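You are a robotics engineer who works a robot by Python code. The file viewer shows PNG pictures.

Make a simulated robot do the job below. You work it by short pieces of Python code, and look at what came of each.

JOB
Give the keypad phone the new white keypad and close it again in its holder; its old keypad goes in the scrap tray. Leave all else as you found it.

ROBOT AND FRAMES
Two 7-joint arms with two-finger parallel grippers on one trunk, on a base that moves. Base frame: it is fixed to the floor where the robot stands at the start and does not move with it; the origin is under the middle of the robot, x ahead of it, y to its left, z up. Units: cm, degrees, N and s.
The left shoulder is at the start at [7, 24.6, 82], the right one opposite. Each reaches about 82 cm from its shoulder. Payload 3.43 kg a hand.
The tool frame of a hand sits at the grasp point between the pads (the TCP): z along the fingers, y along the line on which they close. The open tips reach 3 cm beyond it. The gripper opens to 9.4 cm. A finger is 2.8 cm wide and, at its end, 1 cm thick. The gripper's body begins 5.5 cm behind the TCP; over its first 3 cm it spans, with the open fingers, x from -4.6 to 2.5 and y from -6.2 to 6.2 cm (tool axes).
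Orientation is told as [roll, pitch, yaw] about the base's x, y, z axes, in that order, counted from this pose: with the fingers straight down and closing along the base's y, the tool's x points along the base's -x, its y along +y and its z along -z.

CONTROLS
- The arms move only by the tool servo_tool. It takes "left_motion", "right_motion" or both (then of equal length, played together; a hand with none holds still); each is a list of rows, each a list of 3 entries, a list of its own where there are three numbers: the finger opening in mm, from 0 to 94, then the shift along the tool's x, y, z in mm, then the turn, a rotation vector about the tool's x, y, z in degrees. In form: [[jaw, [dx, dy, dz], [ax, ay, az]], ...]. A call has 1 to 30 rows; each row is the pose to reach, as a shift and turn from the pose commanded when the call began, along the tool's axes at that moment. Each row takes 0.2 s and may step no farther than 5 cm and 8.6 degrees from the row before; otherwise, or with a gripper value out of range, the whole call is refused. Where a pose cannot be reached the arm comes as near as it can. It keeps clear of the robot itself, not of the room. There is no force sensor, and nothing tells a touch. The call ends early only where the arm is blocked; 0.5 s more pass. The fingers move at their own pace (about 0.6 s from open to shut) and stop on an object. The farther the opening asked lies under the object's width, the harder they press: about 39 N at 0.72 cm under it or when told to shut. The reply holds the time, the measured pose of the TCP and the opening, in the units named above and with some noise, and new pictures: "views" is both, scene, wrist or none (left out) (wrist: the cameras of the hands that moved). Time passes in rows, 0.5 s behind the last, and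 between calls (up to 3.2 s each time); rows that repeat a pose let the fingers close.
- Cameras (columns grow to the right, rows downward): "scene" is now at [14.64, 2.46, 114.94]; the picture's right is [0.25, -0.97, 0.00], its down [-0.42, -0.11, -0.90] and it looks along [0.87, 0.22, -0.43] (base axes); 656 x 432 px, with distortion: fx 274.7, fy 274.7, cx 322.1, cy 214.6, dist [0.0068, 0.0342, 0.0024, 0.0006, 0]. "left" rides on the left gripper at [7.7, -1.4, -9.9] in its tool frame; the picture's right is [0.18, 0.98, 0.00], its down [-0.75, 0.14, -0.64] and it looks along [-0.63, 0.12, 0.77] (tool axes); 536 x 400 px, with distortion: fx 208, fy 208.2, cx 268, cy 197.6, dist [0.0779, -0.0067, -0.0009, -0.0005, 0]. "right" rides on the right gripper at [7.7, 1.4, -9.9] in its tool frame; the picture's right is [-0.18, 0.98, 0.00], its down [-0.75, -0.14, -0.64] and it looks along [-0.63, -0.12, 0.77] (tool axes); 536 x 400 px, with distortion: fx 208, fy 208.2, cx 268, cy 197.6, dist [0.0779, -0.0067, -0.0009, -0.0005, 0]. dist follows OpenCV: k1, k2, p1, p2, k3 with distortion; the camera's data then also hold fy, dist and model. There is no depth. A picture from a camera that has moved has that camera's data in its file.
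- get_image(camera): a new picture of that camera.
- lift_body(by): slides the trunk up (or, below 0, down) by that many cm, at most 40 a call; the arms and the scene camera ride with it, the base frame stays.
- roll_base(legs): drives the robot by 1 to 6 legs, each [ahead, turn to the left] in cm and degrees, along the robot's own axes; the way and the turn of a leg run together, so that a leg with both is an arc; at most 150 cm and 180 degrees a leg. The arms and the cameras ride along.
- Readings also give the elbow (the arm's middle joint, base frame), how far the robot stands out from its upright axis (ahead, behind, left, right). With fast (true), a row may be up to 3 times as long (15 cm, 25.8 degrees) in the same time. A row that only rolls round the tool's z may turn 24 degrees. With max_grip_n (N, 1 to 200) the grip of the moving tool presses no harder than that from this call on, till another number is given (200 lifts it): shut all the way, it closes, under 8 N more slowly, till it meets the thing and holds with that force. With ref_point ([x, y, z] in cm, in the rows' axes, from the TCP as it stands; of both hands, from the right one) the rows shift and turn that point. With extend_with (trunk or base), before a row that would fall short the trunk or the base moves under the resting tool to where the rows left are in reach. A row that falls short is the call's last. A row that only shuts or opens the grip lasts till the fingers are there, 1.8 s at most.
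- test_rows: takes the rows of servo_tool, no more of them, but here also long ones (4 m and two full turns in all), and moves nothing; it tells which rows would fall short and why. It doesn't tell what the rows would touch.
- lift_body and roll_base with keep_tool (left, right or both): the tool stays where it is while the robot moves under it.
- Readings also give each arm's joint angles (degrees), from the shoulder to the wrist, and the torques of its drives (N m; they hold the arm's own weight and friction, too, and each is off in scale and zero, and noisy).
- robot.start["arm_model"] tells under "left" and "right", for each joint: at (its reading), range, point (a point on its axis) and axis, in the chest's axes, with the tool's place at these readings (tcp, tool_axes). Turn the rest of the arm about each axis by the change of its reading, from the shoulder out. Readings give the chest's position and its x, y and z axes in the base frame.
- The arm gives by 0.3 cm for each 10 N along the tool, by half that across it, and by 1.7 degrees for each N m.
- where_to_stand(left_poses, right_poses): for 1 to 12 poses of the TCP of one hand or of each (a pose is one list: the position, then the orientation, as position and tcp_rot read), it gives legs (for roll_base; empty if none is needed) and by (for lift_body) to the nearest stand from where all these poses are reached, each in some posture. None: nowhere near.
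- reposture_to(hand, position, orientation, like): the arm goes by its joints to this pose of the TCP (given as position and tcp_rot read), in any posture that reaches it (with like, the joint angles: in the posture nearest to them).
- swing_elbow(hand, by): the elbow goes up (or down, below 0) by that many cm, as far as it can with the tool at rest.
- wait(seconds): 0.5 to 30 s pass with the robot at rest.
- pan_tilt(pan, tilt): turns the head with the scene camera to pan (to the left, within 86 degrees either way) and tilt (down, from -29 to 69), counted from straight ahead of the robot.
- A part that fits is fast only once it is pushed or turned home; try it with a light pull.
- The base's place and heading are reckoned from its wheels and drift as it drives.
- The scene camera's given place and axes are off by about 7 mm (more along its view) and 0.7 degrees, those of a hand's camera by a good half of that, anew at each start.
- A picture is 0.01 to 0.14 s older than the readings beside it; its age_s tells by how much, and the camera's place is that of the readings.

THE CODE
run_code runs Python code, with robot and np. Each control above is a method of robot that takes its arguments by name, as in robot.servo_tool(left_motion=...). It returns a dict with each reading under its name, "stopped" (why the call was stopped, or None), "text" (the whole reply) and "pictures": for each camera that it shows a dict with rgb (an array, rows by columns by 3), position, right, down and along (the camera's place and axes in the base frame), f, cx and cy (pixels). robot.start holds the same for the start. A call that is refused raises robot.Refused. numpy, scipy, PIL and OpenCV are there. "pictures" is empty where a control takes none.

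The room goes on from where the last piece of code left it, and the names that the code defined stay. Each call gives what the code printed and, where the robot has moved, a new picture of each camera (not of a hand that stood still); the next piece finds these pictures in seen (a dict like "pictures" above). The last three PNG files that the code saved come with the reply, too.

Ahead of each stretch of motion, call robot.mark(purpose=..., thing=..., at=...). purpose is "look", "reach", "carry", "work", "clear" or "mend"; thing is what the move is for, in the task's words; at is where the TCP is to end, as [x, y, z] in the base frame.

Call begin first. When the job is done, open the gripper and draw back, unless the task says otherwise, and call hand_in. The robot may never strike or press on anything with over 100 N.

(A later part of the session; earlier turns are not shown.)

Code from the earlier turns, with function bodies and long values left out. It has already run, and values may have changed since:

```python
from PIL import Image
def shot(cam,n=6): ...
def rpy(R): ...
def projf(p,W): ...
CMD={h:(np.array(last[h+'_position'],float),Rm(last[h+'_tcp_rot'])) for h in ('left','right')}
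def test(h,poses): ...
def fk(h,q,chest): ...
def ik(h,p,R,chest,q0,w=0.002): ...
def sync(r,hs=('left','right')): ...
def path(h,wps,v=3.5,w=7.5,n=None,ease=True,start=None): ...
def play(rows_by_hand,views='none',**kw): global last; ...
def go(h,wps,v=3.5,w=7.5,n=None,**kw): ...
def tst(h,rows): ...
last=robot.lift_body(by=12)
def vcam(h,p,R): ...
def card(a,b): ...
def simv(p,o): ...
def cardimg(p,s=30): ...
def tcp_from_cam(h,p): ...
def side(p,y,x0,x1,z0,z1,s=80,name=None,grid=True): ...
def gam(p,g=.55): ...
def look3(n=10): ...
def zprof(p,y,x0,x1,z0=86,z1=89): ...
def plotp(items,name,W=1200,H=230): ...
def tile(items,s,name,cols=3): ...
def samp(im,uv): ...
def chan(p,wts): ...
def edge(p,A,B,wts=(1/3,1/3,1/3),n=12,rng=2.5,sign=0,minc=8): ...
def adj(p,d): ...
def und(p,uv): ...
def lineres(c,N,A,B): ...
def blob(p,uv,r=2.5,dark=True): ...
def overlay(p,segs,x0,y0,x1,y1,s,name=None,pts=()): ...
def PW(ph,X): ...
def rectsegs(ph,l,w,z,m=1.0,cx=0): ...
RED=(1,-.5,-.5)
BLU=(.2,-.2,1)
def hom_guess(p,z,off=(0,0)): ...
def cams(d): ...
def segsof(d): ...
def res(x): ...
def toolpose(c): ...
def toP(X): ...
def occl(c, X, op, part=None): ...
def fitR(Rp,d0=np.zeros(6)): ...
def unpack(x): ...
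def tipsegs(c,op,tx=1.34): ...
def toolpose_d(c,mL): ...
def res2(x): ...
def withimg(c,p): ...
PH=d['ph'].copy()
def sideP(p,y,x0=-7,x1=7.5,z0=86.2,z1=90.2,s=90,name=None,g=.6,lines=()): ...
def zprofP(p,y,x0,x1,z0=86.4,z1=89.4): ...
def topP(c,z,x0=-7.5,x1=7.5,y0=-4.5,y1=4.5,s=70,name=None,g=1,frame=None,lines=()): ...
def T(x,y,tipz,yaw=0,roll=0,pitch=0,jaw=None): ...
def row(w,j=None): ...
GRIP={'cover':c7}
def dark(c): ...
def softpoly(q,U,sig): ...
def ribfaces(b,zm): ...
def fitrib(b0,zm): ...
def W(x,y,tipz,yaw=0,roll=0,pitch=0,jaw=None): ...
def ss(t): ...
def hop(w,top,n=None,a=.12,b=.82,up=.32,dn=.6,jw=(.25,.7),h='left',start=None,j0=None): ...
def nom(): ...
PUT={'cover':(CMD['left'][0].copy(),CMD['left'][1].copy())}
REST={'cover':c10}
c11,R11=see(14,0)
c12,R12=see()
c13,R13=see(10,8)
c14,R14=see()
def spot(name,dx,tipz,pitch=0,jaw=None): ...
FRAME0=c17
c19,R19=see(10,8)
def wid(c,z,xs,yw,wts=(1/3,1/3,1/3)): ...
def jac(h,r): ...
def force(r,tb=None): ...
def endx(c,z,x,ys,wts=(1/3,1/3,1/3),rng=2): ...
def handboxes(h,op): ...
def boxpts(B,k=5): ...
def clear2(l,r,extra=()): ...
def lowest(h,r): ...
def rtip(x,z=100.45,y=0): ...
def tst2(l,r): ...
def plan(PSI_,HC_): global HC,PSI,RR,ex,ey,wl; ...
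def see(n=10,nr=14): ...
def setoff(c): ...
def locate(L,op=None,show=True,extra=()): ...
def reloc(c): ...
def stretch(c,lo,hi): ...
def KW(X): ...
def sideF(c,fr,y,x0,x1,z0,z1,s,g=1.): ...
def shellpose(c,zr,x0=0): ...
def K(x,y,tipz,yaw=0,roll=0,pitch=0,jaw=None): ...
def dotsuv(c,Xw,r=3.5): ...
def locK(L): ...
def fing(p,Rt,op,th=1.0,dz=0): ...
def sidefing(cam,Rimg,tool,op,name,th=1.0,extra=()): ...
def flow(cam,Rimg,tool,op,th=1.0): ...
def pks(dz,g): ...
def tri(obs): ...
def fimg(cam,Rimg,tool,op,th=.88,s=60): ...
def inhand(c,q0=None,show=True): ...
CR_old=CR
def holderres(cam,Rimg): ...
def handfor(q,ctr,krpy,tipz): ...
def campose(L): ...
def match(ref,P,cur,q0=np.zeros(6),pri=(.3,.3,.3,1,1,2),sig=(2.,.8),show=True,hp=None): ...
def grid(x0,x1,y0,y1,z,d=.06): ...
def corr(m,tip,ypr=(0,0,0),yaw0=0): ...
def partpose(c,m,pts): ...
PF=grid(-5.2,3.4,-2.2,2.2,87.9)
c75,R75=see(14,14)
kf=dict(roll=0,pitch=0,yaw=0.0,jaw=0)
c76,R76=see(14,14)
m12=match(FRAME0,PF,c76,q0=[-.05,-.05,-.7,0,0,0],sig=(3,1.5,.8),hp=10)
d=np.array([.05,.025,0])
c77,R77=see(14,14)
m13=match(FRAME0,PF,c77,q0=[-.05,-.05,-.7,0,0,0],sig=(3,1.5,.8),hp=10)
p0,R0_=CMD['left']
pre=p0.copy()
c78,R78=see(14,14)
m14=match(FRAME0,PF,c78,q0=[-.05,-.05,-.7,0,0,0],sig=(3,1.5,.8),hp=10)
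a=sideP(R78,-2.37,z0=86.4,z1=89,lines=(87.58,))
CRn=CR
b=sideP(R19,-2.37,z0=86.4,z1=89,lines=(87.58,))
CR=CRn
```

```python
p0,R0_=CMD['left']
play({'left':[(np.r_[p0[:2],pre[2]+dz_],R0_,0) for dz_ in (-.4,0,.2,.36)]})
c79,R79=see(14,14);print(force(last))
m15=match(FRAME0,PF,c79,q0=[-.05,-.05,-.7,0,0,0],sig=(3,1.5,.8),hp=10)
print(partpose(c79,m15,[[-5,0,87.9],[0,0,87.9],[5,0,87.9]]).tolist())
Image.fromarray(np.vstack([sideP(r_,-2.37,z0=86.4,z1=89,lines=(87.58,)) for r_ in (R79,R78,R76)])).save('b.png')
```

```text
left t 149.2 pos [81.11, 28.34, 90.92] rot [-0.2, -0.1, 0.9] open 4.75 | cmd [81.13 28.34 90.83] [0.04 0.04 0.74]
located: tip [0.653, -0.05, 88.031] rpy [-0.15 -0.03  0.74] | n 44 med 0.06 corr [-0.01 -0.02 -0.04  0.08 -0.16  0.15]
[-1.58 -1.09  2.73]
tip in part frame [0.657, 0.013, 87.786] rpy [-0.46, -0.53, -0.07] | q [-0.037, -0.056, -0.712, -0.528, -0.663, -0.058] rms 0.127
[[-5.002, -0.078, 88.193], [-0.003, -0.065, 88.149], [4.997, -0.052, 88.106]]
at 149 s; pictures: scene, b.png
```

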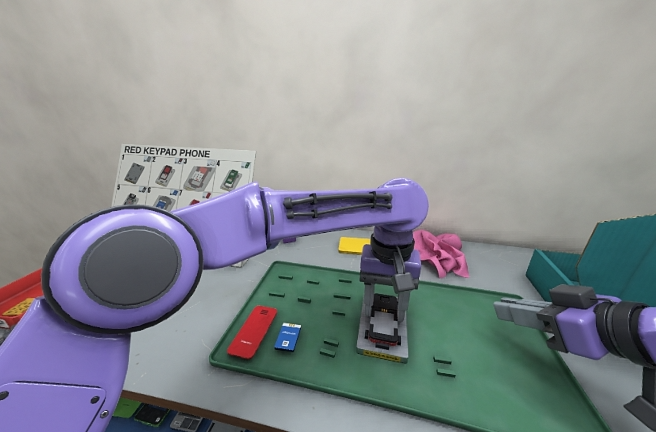

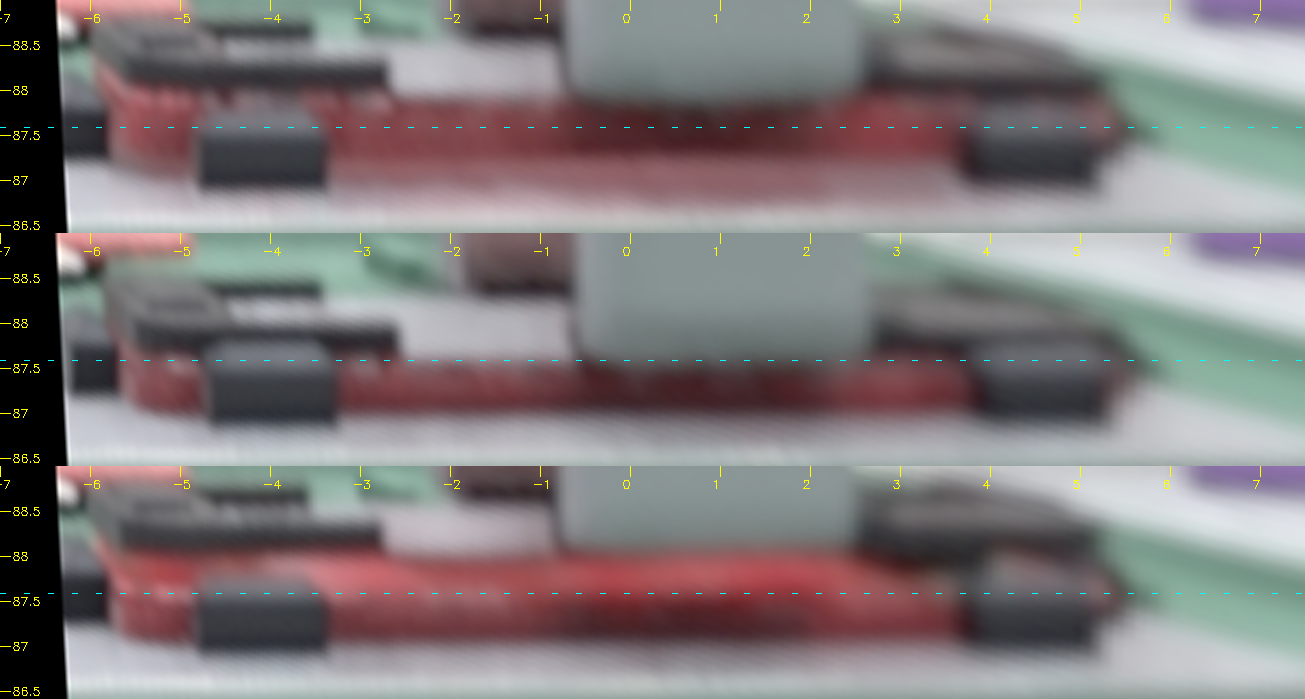

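```python
p0,R0_=CMD['left']
z0_=pre[2]-.17
play({'left':[(np.r_[p0[:2],pre[2]+.1],R0_,0),(np.r_[p0[:2],z0_],R0_,0),(np.r_[p0[:2],z0_],R0_,0)]})
robot.mark(purpose='clear',thing='black frame',at=np.round(np.r_[p0[:2],z0_+1.5],2).tolist())
play({'left':[(np.r_[p0[:2],z0_],R0_,56)]})
c80,R80=see(14,10)
m16=match(FRAME0,PF,c80,q0=[-.05,-.05,-.7,0,0,0],sig=(3,1.5,.8),hp=10)
FP=partpose(c80,m16,[[-5,0,87.9],[0,0,87.9],[5,0,87.9]]);print(FP.tolist())
Image.fromarray(np.vstack([sideP(r_,-2.37,z0=86.4,z1=89,lines=(87.58,)) for r_ in (R80,)])).save('b.png')
pb,Rb=PUT['battery']
robot.mark(purpose='reach',thing='battery',at=np.round(pb,2).tolist())
play({'left':hop((pb+[0,0,.2],Rb,42),92.6,n=14,a=.15,b=.8,up=.3,dn=.62,jw=(.3,.45))})
L81=shot('left',12)
gb=GRIP['battery'];print(toP(gb['tool'][0]+gb['tool'][1]@[0,0,3]),rpy(gb['tool'][1]))
Image.fromarray(np.vstack([np.hstack([REST['battery']['rgb'],L81['rgb']]),np.hstack([gb['rgb'],c12['rgb']])])).save('a.png')
```

```text
left t 149.9 pos [81.0, 28.27, 90.52] rot [-0.2, -0.3, 0.9] open 4.75 | cmd [81.13 28.34 90.3 ] [0.04 0.04 0.74]
left t 150.5 pos [81.1, 28.28, 90.47] rot [0.3, 0.1, 0.8] open 5.65 | cmd [81.13 28.34 90.3 ] [0.04 0.04 0.74]
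located: tip [0.673, -0.074, 87.66] rpy [0.05 0.16 0.73] | n 44 med 0.03 corr [-0.04  0.02 -0.08  0.02 -0.23  0.02]
tip in part frame [0.673, -0.014, 87.656] rpy [-0.17, 0.19, -0.0] | q [-0.02, -0.082, -0.843, -0.255, 0.063, 0.01] rms 0.116
[[-4.999, -0.07, 87.9], [0.0, -0.063, 87.903], [5.0, -0.056, 87.906]]
left t 153.7 pos [73.22, 44.54, 89.76] rot [-0.2, -7.3, 4.6] open 4.24 | cmd [73.27 44.62 89.55] [-0.12 -7.49  4.44]
[-1.04  0.05 88.09] [-0.1  -7.53  0.78]
at 154 s; pictures: scene, left, b.png, a.png
```

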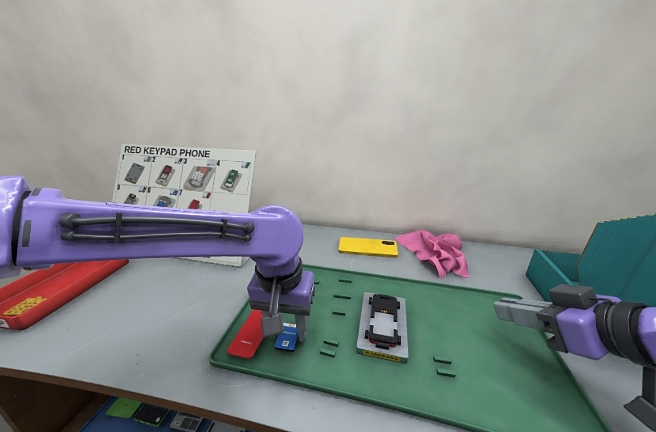

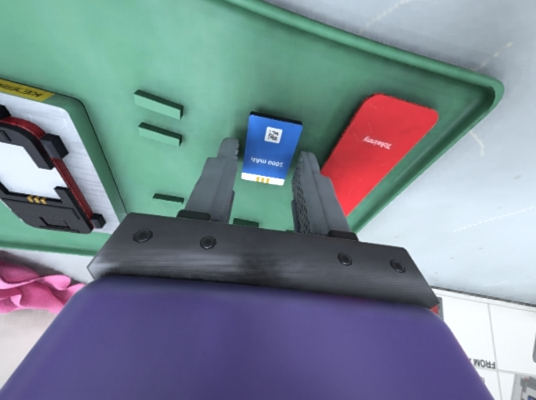

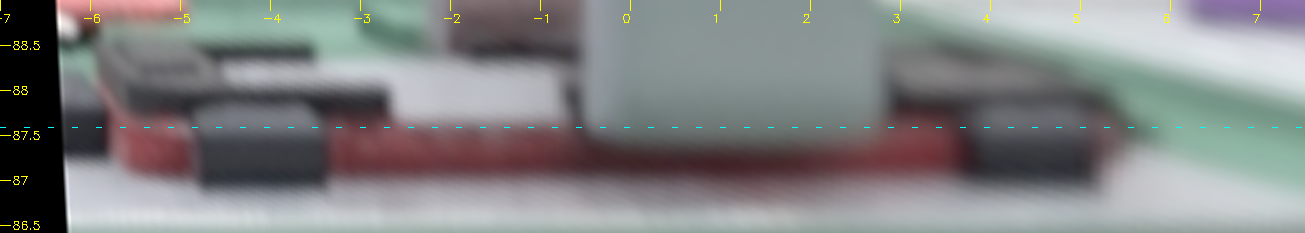

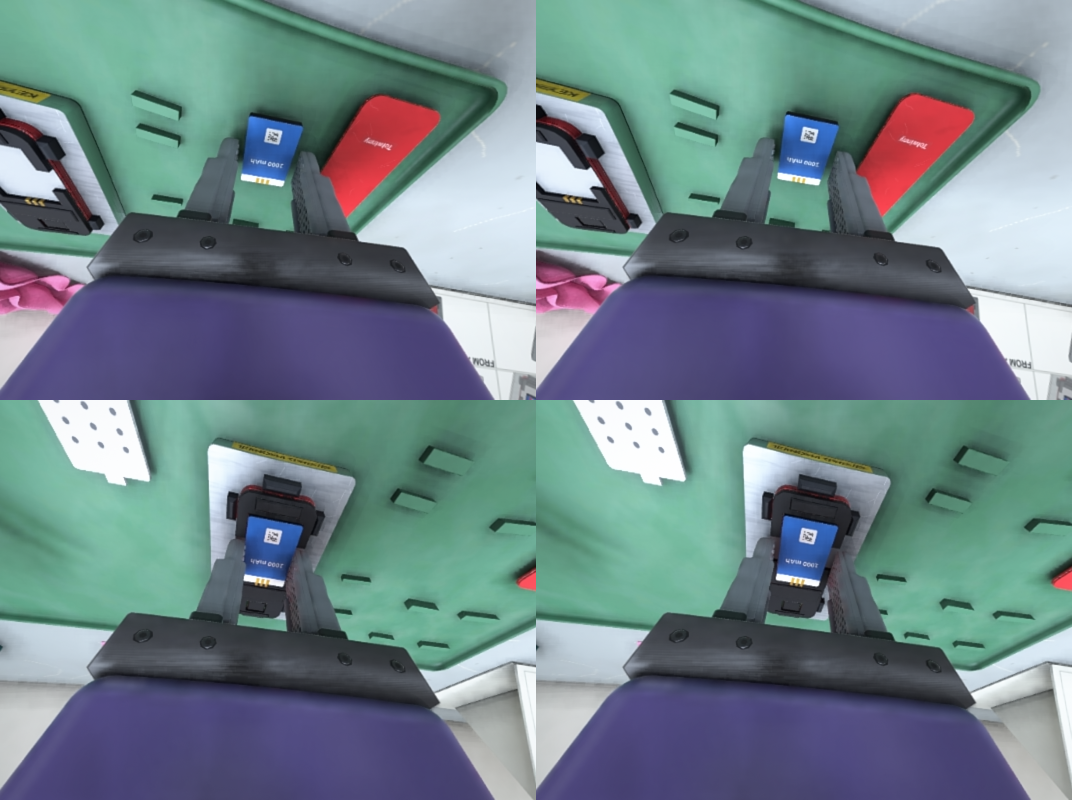

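```python
PA=grid(-4.2,0.92,-1.55,1.56,88.17,.04)
def mbat(L,q0=(0,0,0,0,0,0)): return match(c12,PA,L,q0=np.array(q0,float),sig=(2,1.2,.7),hp=6,pri=(.3,.3,.3,.5,.5,2))
m17=mbat(L81);mbat(REST['battery']);mbat(c13);mbat(c14);mbat(c11,[-.76,-.12,1.86,0,7.5,0])
for cc in (c12,c13,c11): print('  located',toP(cc['tool'][0]+cc['tool'][1]@[0,0,3]),rpy(cc['tool'][1])-[0,0,PH[2]])
Image.fromarray(np.hstack([topP(v,88.17,-5.2,2,-2.8,2.8,90,g=.7) for v in (c12,m17,c11)])).save('a.png')
```

```text
tip in part frame [-1.092, 0.017, 88.306] rpy [-0.03, -7.07, 0.14] | q [-0.037, -0.088, 0.194, 0.089, 0.462, 0.024] rms 0.268
tip in part frame [-1.044, 0.039, 88.087] rpy [0.22, -7.64, 0.3] | q [0.01, -0.065, -0.025, 0.351, -0.102, 0.214] rms 0.243
tip in part frame [-1.28, -0.008, 88.423] rpy [-0.45, -5.22, -0.23] | q [-0.225, -0.116, 0.311, -0.339, 2.313, -0.393] rms 0.233
tip in part frame [-1.241, -0.003, 88.366] rpy [-0.51, -5.61, -0.28] | q [-0.186, -0.11, 0.254, -0.395, 1.919, -0.459] rms 0.25
tip in part frame [-1.815, -0.03, 90.013] rpy [0.07, 0.32, 0.01] | q [-0.76, -0.143, 1.901, 0.103, 7.855, -0.107] rms 0.145
  located [-1.05  0.1  88.11] [-0.13 -7.53  0.13]
  located [-1.04  0.05 88.09] [-0.1  -7.53  0.13]
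  located [-1.81 -0.02 89.97] [0.1  0.01 0.14]
at 154 s; pictures: a.png
```

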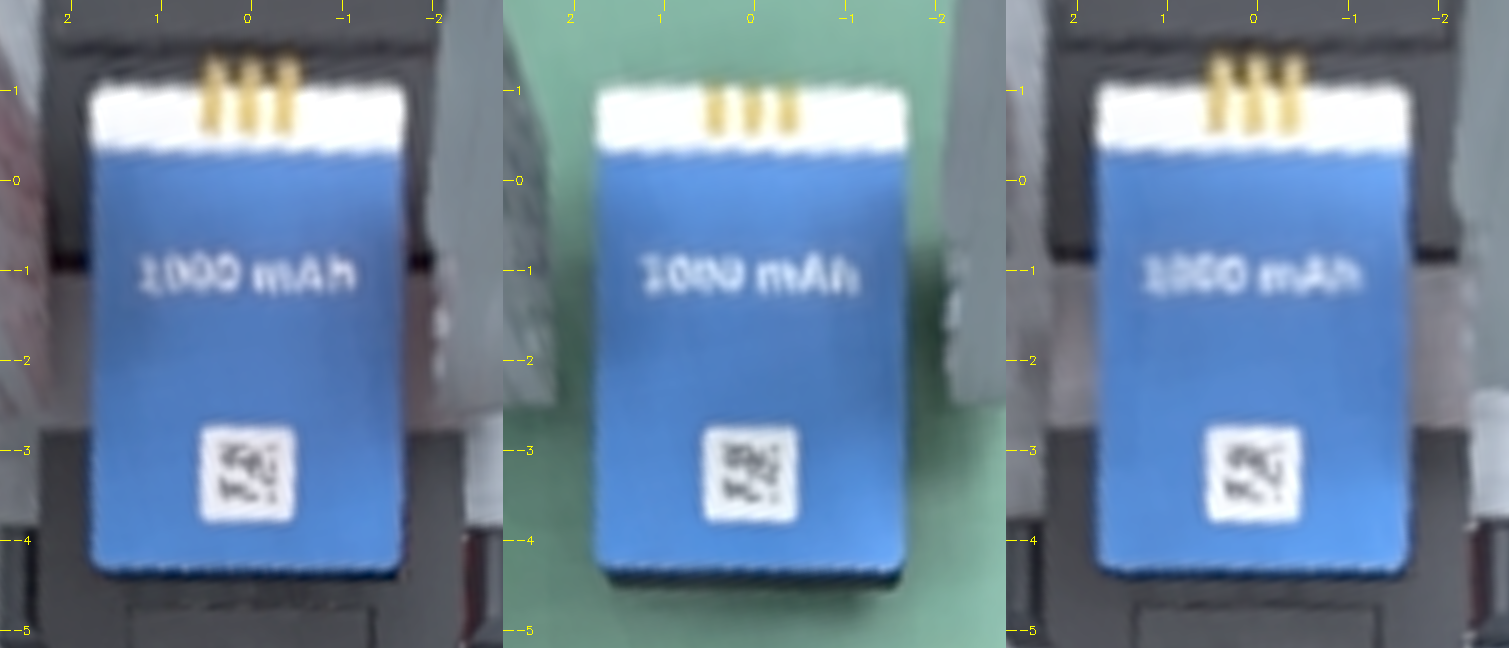

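```python
PA=np.vstack([grid(-4.0,-2.5,-.75,.8,88.17,.03),grid(-1.45,-.65,-1.25,1.35,88.17,.03),grid(0.1,.88,-1.2,1.25,88.17,.03)])
def mbat(L,q0=(0,0,0,0,0,0)): return match(c12,PA,L,q0=np.array(q0,float),sig=(1.5,.9,.6),hp=None,pri=(.3,.3,.3,.3,.3,2))
m17=mbat(L81,[0,0,.2,0,0,0]);mbat(REST['battery']);mbat(c13);mbat(c14);mbat(c11,[-.76,-.12,1.86,0,7.5,0]);
print(wid(c12,88.17,(-4.1,-2.9),1.72,BLU),wid(c13,88.17,(-4.1,-2.9),1.72,BLU),wid(c11,88.17,(-4.1,-2.9),1.72,BLU))
```

```text
tip in part frame [-1.111, 0.015, 88.347] rpy [0.1, -6.86, 0.25] | q [-0.056, -0.091, 0.235, 0.221, 0.678, 0.145] rms 0.156
tip in part frame [-1.086, 0.03, 88.157] rpy [0.48, -7.28, 0.29] | q [-0.032, -0.075, 0.045, 0.603, 0.261, 0.24] rms 0.136
tip in part frame [-1.079, 0.032, 88.129] rpy [-0.18, -7.15, -0.09] | q [-0.024, -0.072, 0.018, -0.057, 0.381, -0.231] rms 0.114
tip in part frame [-1.076, 0.033, 88.127] rpy [-0.12, -7.2, -0.11] | q [-0.021, -0.072, 0.015, 0.009, 0.332, -0.239] rms 0.12
tip in part frame [-1.746, 0.007, 89.807] rpy [-0.42, -0.86, -0.11] | q [-0.691, -0.105, 1.695, -0.368, 6.673, -0.261] rms 0.135
[-1.67  1.78] [-1.66  1.78] [-1.67  1.78]
at 154 s; pictures: none, as the robot has not moved
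```

```python
p1,R1_=corr(m17,(-1.06,0.05,88.08),(0,0,-.1),3.6)
play({'left':[(p1,R1_,42),(p1,R1_,42),(p1,R1_,0)]},max_grip_n=16)
L82=shot('left',12);m18=mbat(L82)
```

```text
left t 155.4 pos [73.32, 44.59, 89.43] rot [-0.2, -7.5, 4.4] open 3.32 | cmd [73.32 44.66 89.29] [-0.12 -7.49  4.34]
tip in part frame [-0.955, 0.033, 88.027] rpy [0.39, -7.51, -0.22] | q [0.1, -0.07, -0.085, 0.51, 0.025, -0.289] rms 0.162
at 155 s; pictures: scene, left
```

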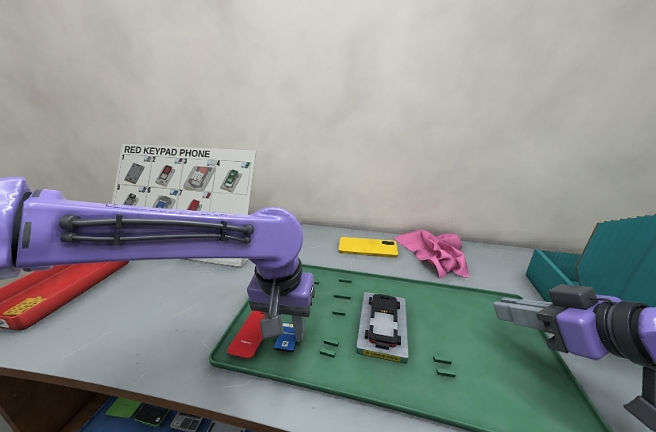

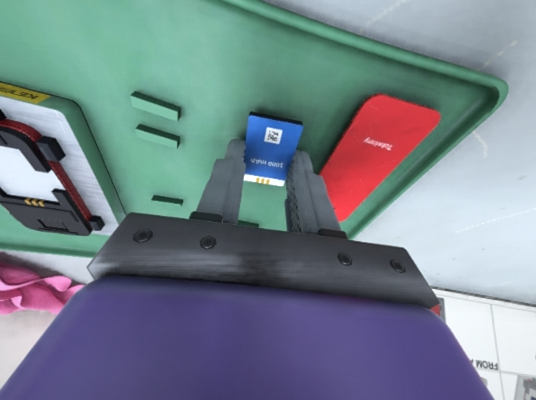

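```python
nom()
w=T(-0.97,-0.03,88.6,pitch=-7.5,yaw=-.1,jaw=0)
robot.mark(purpose='carry',thing='battery',at=np.round(T(-.97,-.03,88.03,pitch=-7.5)[0],2).tolist())
play({'left':hop(w,92.5,n=14,a=.15,b=.8,up=.3,dn=.65)})
c83,R83=see(14,14)
m19=mbat(c83)
PTS=[[-4.3,0,88.17],[-1.67,0,88.17],[1,0,88.17]]
print(partpose(c83,m19,PTS).tolist())
m19b=match(c13,PA,c83,sig=(1.5,.9,.6),pri=(.3,.3,.3,.3,.3,2));print(partpose(c83,m19b,PTS).tolist())
# frame pose now against the picture taken with the battery in it
PFo=np.vstack([grid(-5.5,-4.6,-1.7,1.7,87.97,.04),grid(3,5.4,-1.2,1.2,87.97,.05)])
sideP(R83,-1.72,z0=86.4,z1=90,lines=(87.58,),name='b.png')
Image.fromarray(np.hstack([topP(c13,87.97,-6.5,3,-3.2,3.2,90,g=.6),topP(c83,87.97,-6.5,3,-3.2,3.2,90,g=.6)])).save('a.png')
```

```text
left t 158.7 pos [79.1, 28.34, 91.44] rot [0.1, -7.5, 1.0] open 3.32 | cmd [79.06 28.35 91.33] [-0.12 -7.5   0.78]
located: tip [-0.979, -0.069, 88.727] rpy [ 0.2  -7.44  0.8 ] | n 40 med 0.06 corr [ 0.02 -0.14 -0.02  0.02 -0.01  0.28]
tip in part frame [-0.991, 0.037, 88.064] rpy [-0.31, -7.1, -0.02] | q [0.064, -0.067, -0.048, -0.189, 0.432, -0.175] rms 0.12
[[-4.289, -0.12, 88.814], [-1.659, -0.11, 88.829], [1.011, -0.099, 88.845]]
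tip in part frame [-0.945, 0.06, 88.018] rpy [-0.2, -7.45, 0.2] | q [0.091, 0.006, -0.069, -0.1, 0.08, 0.053] rms 0.081
[[-4.334, -0.13, 88.88], [-1.704, -0.13, 88.879], [0.966, -0.13, 88.878]]
at 159 s; pictures: scene, left, b.png, a.png
```

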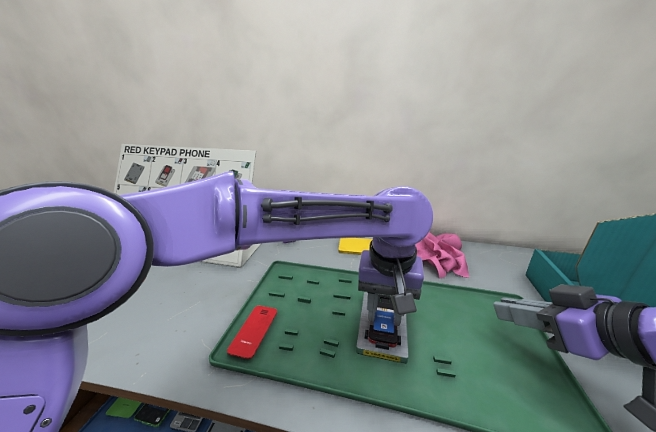

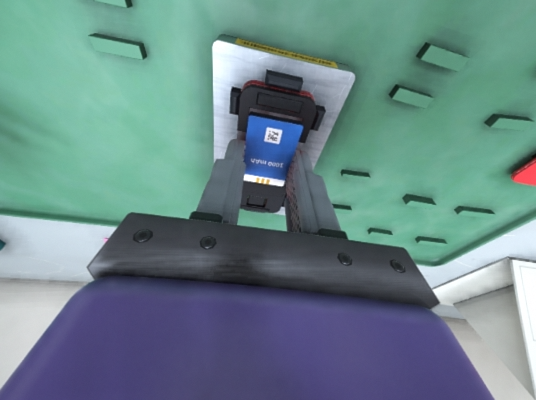

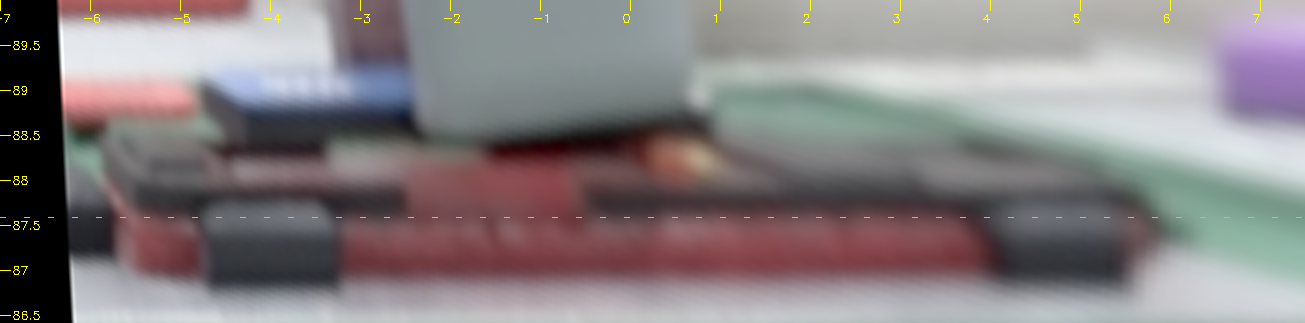

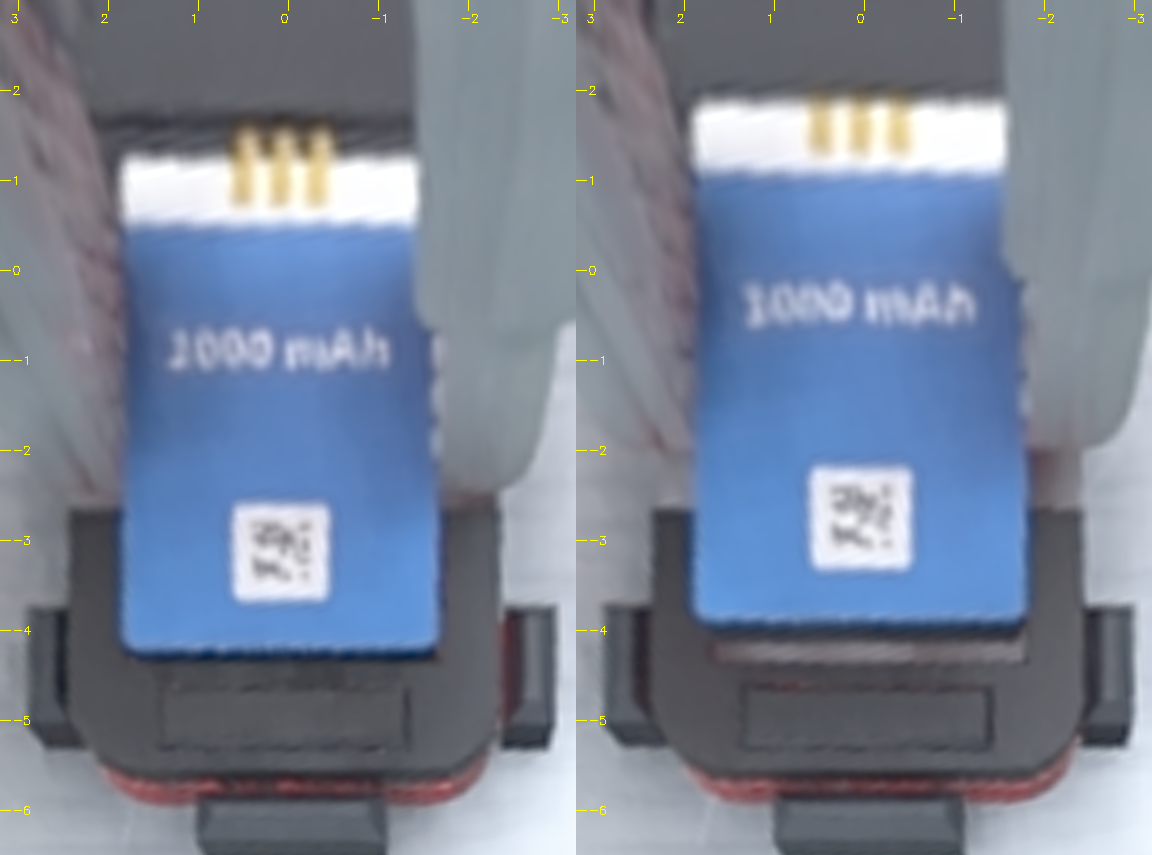

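```python
PFo=np.vstack([grid(-5.75,-4.5,-1.9,1.95,87.97,.04),grid(-4.4,-2.6,2.05,2.55,87.97,.04),grid(-3.5,-2.6,-2.55,-2.05,87.97,.04)])
def frameshift(c):
    out=[]
    for v in (c13,c):
        out.append([*wid(v,87.97,(-3.35,-2.8),2.37),endx(v,87.97,-2.665,(2.0,2.3)),endx(v,87.97,-2.665,(-2.3,-2.0))])
    print('frame edges then/now',np.round(out,3).tolist())
frameshift(c83)
p0,R0_=CMD['left'];d=np.array([.03,.055,0])
play({'left':[(p0+d+[0,0,dz_],R0_,0) for dz_ in (-.15,-.32)]})
c84,R84=see(14,14)
def mb13(c): 
    m=match(c13,PA,c,q0=np.array([.09,0,-.07,0,0,0]),sig=(1.5,.9,.6),pri=(.3,.3,.3,.3,.3,2));print(partpose(c,m,PTS).tolist());return m
m20=mb13(c84);frameshift(c84)
sideP(R84,-1.72,z0=86.4,z1=90,lines=(87.58,),name='b.png')
Image.fromarray(np.hstack([topP(c13,87.97,-6.5,3,-3.2,3.2,90,g=.6),topP(c84,87.97,-6.5,3,-3.2,3.2,90,g=.6)])).save('a.png')
```

```text
frame edges then/now [[-2.373, 2.441, -2.651, -2.499], [-2.451, 2.363, -2.642, -2.652]]
left t 159.4 pos [79.07, 28.38, 91.18] rot [0.1, -7.5, 1.0] open 3.32 | cmd [79.09 28.4  91.01] [-0.12 -7.5   0.78]
located: tip [-1.061, 0.007, 88.353] rpy [-0.08 -7.53  0.77] | n 38 med 0.07 corr [-0.07  0.03 -0.16  0.06 -0.32  0.03]
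tip in part frame [-0.931, 0.06, 87.999] rpy [-0.23, -7.58, 0.18] | q [0.105, 0.006, -0.087, -0.119, -0.051, 0.025] rms 0.087
[[-4.429, -0.052, 88.526], [-1.8, -0.054, 88.524], [0.87, -0.055, 88.521]]
frame edges then/now [[-2.373, 2.441, -2.651, -2.499], [-2.424, 2.373, -2.655, nan]]
at 159 s; pictures: scene, left, b.png, a.png
```

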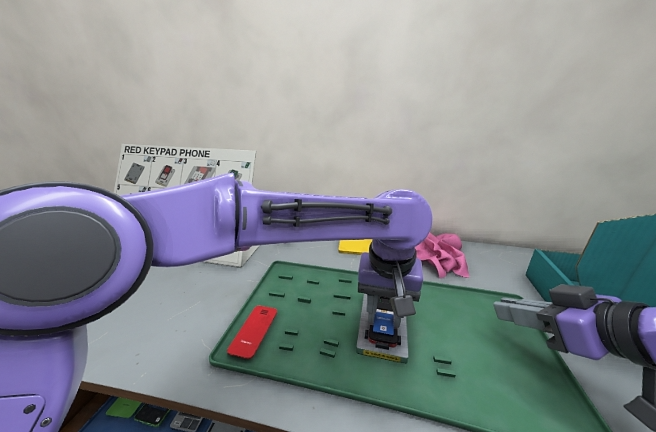

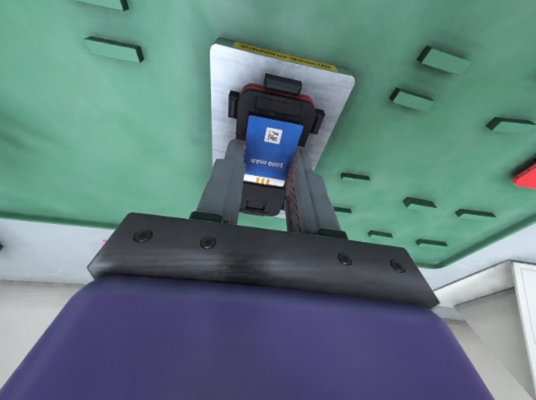

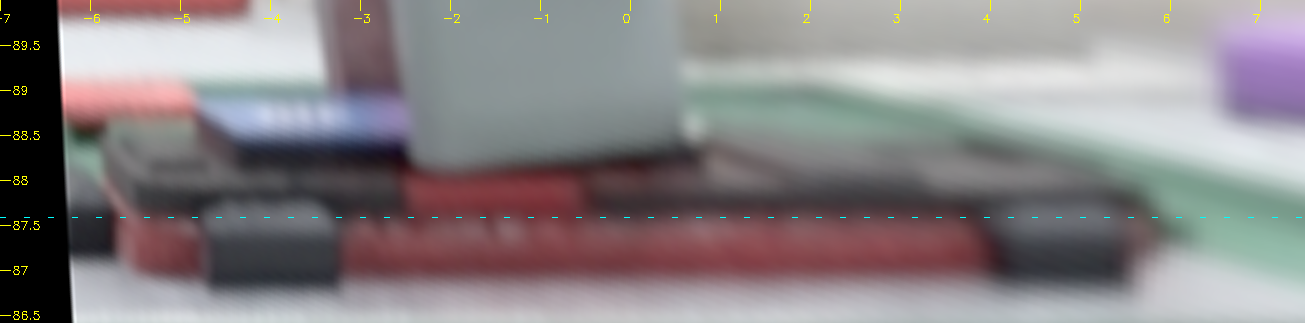

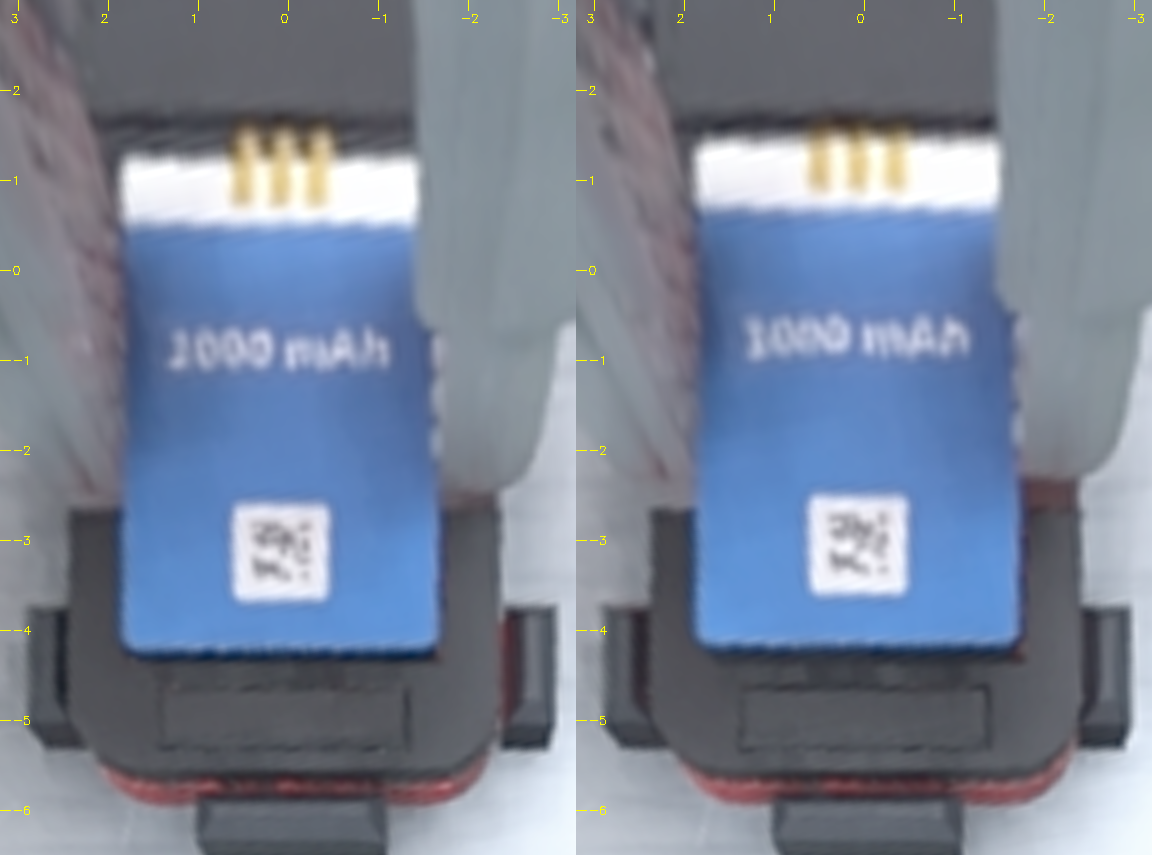

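```python
p0,R0_=CMD['left'];d=np.array([.085,0,-.02])
play({'left':[(p0+d,R0_,0)]})
c85,R85=see(14,0)
m21=mb13(c85);frameshift(c85);print(force(last))
Image.fromarray(np.hstack([topP(c13,87.97,-6.5,3,-3.2,3.2,90,g=.6),topP(c85,87.97,-6.5,3,-3.2,3.2,90,g=.6)])).save('a.png')
```

```text
left t 159.9 pos [79.18, 28.39, 91.19] rot [0.1, -7.5, 1.0] open 3.32 | cmd [79.18 28.4  90.99] [-0.12 -7.5   0.78]
located: tip [-0.948, 0.01, 88.333] rpy [ 0.19 -7.44  0.82] | n 40 med 0.06 corr [ 0.07 -0.07 -0.01  0.03  0.01  0.28]
tip in part frame [-0.933, 0.059, 88.002] rpy [-0.27, -7.55, 0.18] | q [0.103, 0.006, -0.084, -0.16, -0.018, 0.025] rms 0.086
[[-4.314, -0.054, 88.507], [-1.684, -0.052, 88.502], [0.985, -0.05, 88.496]]
frame edges then/now [[-2.373, 2.441, -2.651, -2.499], [-2.438, 2.367, -2.657, -2.658]]
[-0.7  -0.91  0.46]
at 160 s; pictures: scene, a.png
```

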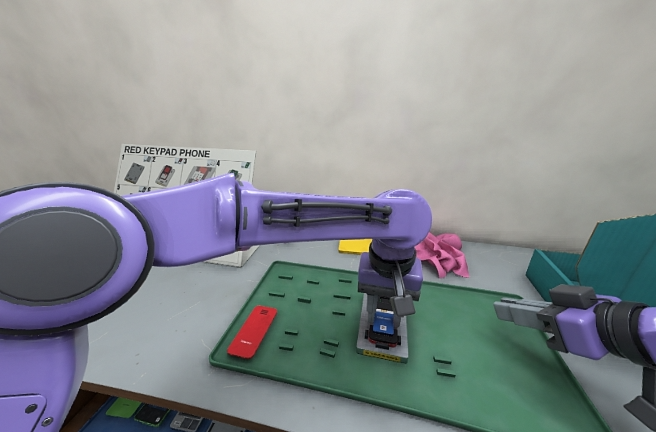

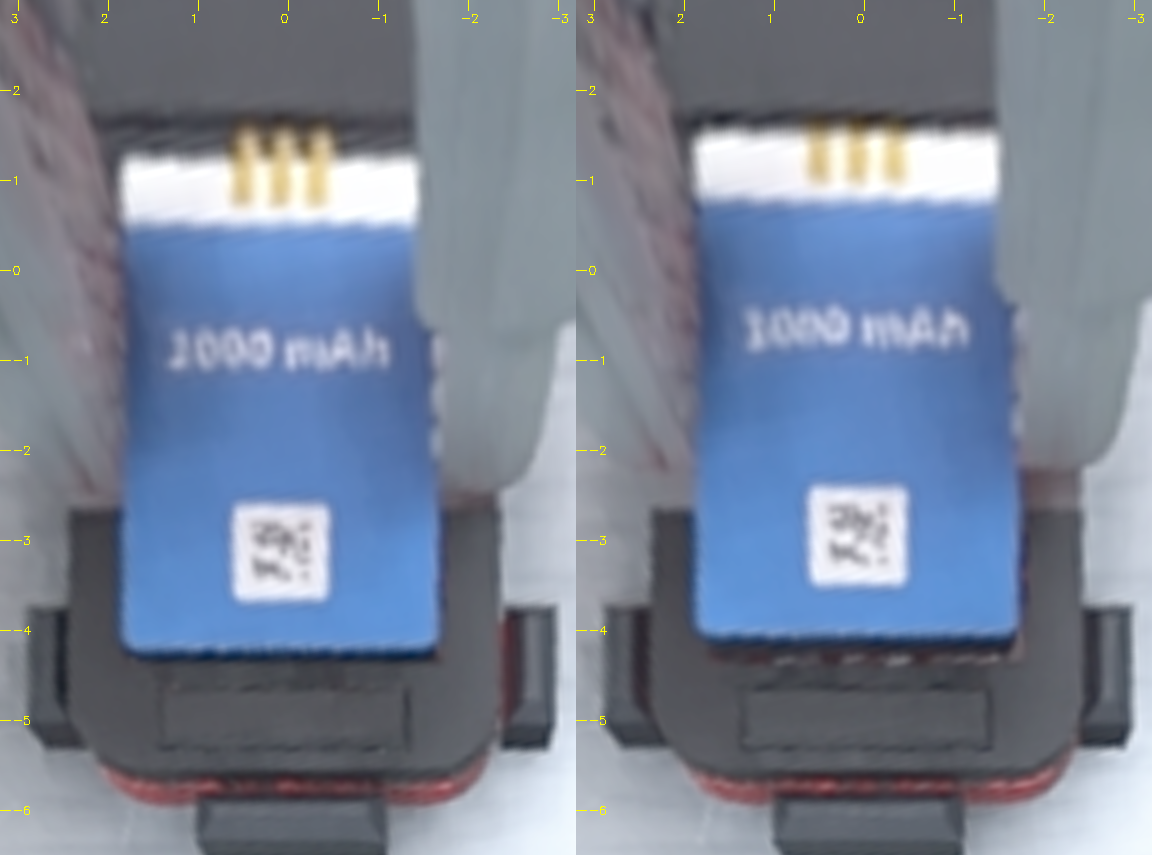

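```python
p0,R0_=CMD['left']
play({'left':[(p0+[dx_,-.01,dz_],R0_,0) for dx_,dz_ in ((.015,-.1),(.025,-.22),(.03,-.36))]})
c86,R86=see(14,12)
m22=mb13(c86);frameshift(c86);print(force(last))
Image.fromarray(np.hstack([topP(c13,87.97,-6.5,3,-3.2,3.2,90,g=.6),topP(c86,87.97,-6.5,3,-3.2,3.2,90,g=.6)])).save('a.png')
a=sideP(R86,-1.72,z0=86.4,z1=89.4,lines=(88.17,));CRn=CR;CR=CR_old;b=sideP(R13,-1.72,z0=86.4,z1=89.4,lines=(88.17,));CR=CRn
Image.fromarray(np.vstack([a,b])).save('b.png')
```

```text
left t 160.8 pos [79.09, 28.38, 90.87] rot [0.0, -7.6, 1.0] open 3.32 | cmd [79.21 28.39 90.63] [-0.12 -7.5   0.78]
located: tip [-0.946, -0.001, 88.045] rpy [ 0.05 -7.48  0.75] | n 38 med 0.06 corr [-0.03 -0.07 -0.04  0.03 -0.02  0.02]
tip in part frame [-0.937, 0.059, 88.008] rpy [-0.29, -7.53, 0.19] | q [0.099, 0.005, -0.078, -0.187, 0.001, 0.035] rms 0.086
[[-4.309, -0.058, 88.21], [-1.679, -0.061, 88.208], [0.991, -0.064, 88.205]]
frame edges then/now [[-2.373, 2.441, -2.651, -2.499], [-2.433, 2.375, -2.642, nan]]
[-2.11  0.3  -1.72]
at 161 s; pictures: scene, a.png, b.png
```

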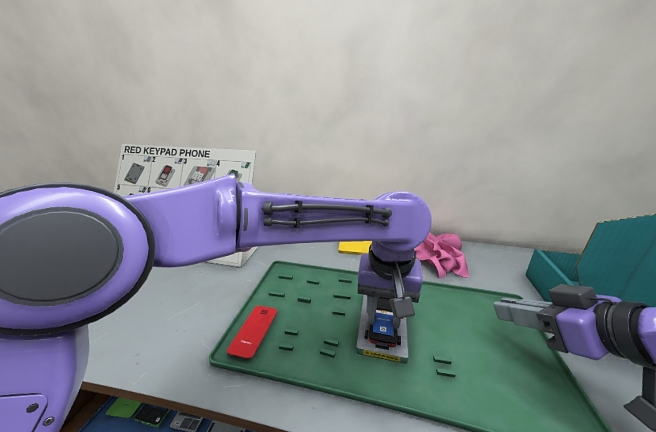

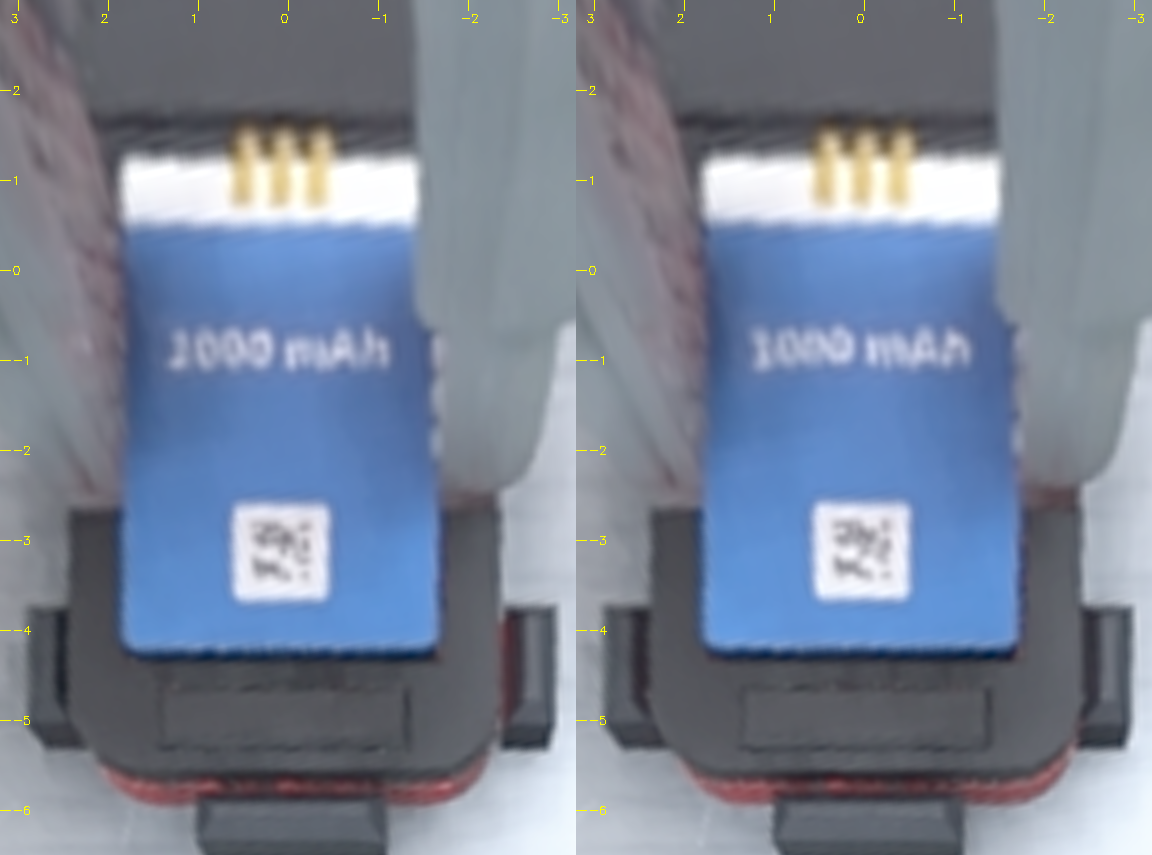

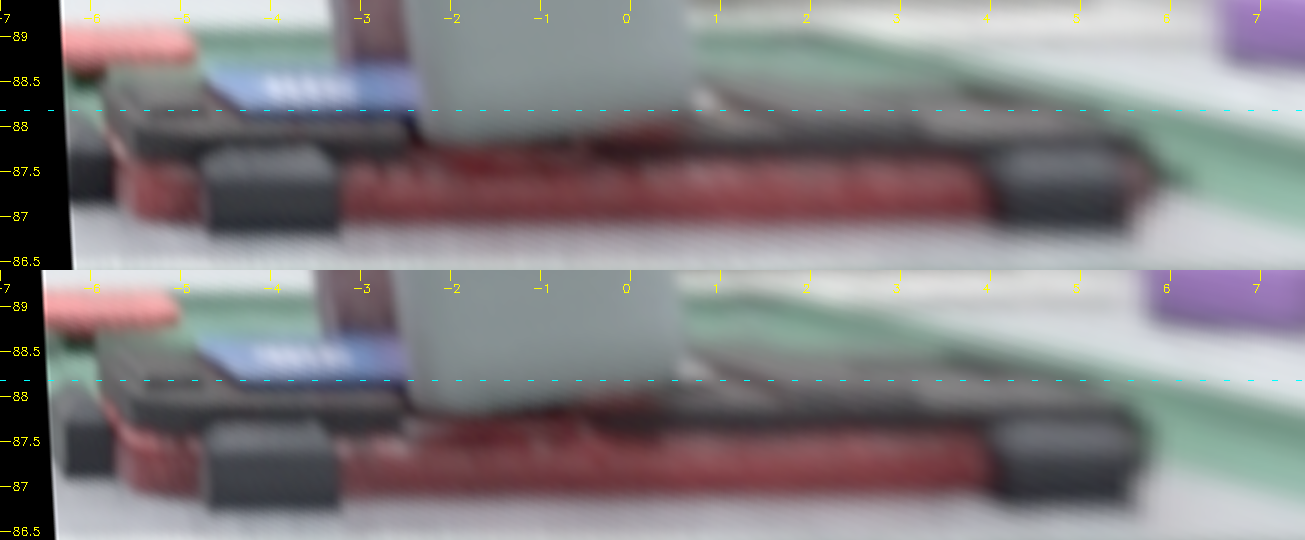

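```python
p0,R0_=CMD['left'];pre=p0.copy()
robot.mark(purpose='work',thing='battery',at=np.round(p0+[0,0,-.05],2).tolist())
play({'left':[(p0+[0,0,dz_],R0_,0) for dz_ in (-.2,-.45,-.65)]})
c87,R87=see(14,12)
m23=mb13(c87);frameshift(c87);print(force(last))
Image.fromarray(np.hstack([topP(c12,87.97,-6.5,3,-3.2,3.2,90,g=.6),topP(c87,87.97,-6.5,3,-3.2,3.2,90,g=.6)])).save('a.png')
a=sideP(R87,-1.72,z0=86.4,z1=89.4,lines=(88.17,));CRn=CR;CR=CR_old;b=sideP(R12,-1.72,z0=86.4,z1=89.4,lines=(88.17,));CR=CRn
Image.fromarray(np.vstack([a,b])).save('b.png')
```

```text
left t 161.7 pos [79.08, 28.38, 90.85] rot [0.0, -7.7, 1.1] open 3.32 | cmd [79.21 28.39 89.98] [-0.12 -7.5   0.78]
located: tip [-0.957, 0.005, 88.029] rpy [ 0.1  -7.65  0.77] | n 38 med 0.06 corr [-0.01 -0.07 -0.06  0.02 -0.06  0.14]
tip in part frame [-0.944, 0.058, 88.014] rpy [-0.27, -7.66, 0.21] | q [0.092, 0.004, -0.072, -0.163, -0.134, 0.05] rms 0.087
[[-4.312, -0.052, 88.185], [-1.682, -0.053, 88.184], [0.988, -0.055, 88.183]]
frame edges then/now [[-2.373, 2.441, -2.651, -2.499], [-2.433, 2.376, -2.654, nan]]
[ -0.33  -1.42 -14.47]
at 162 s; pictures: scene, a.png, b.png
```

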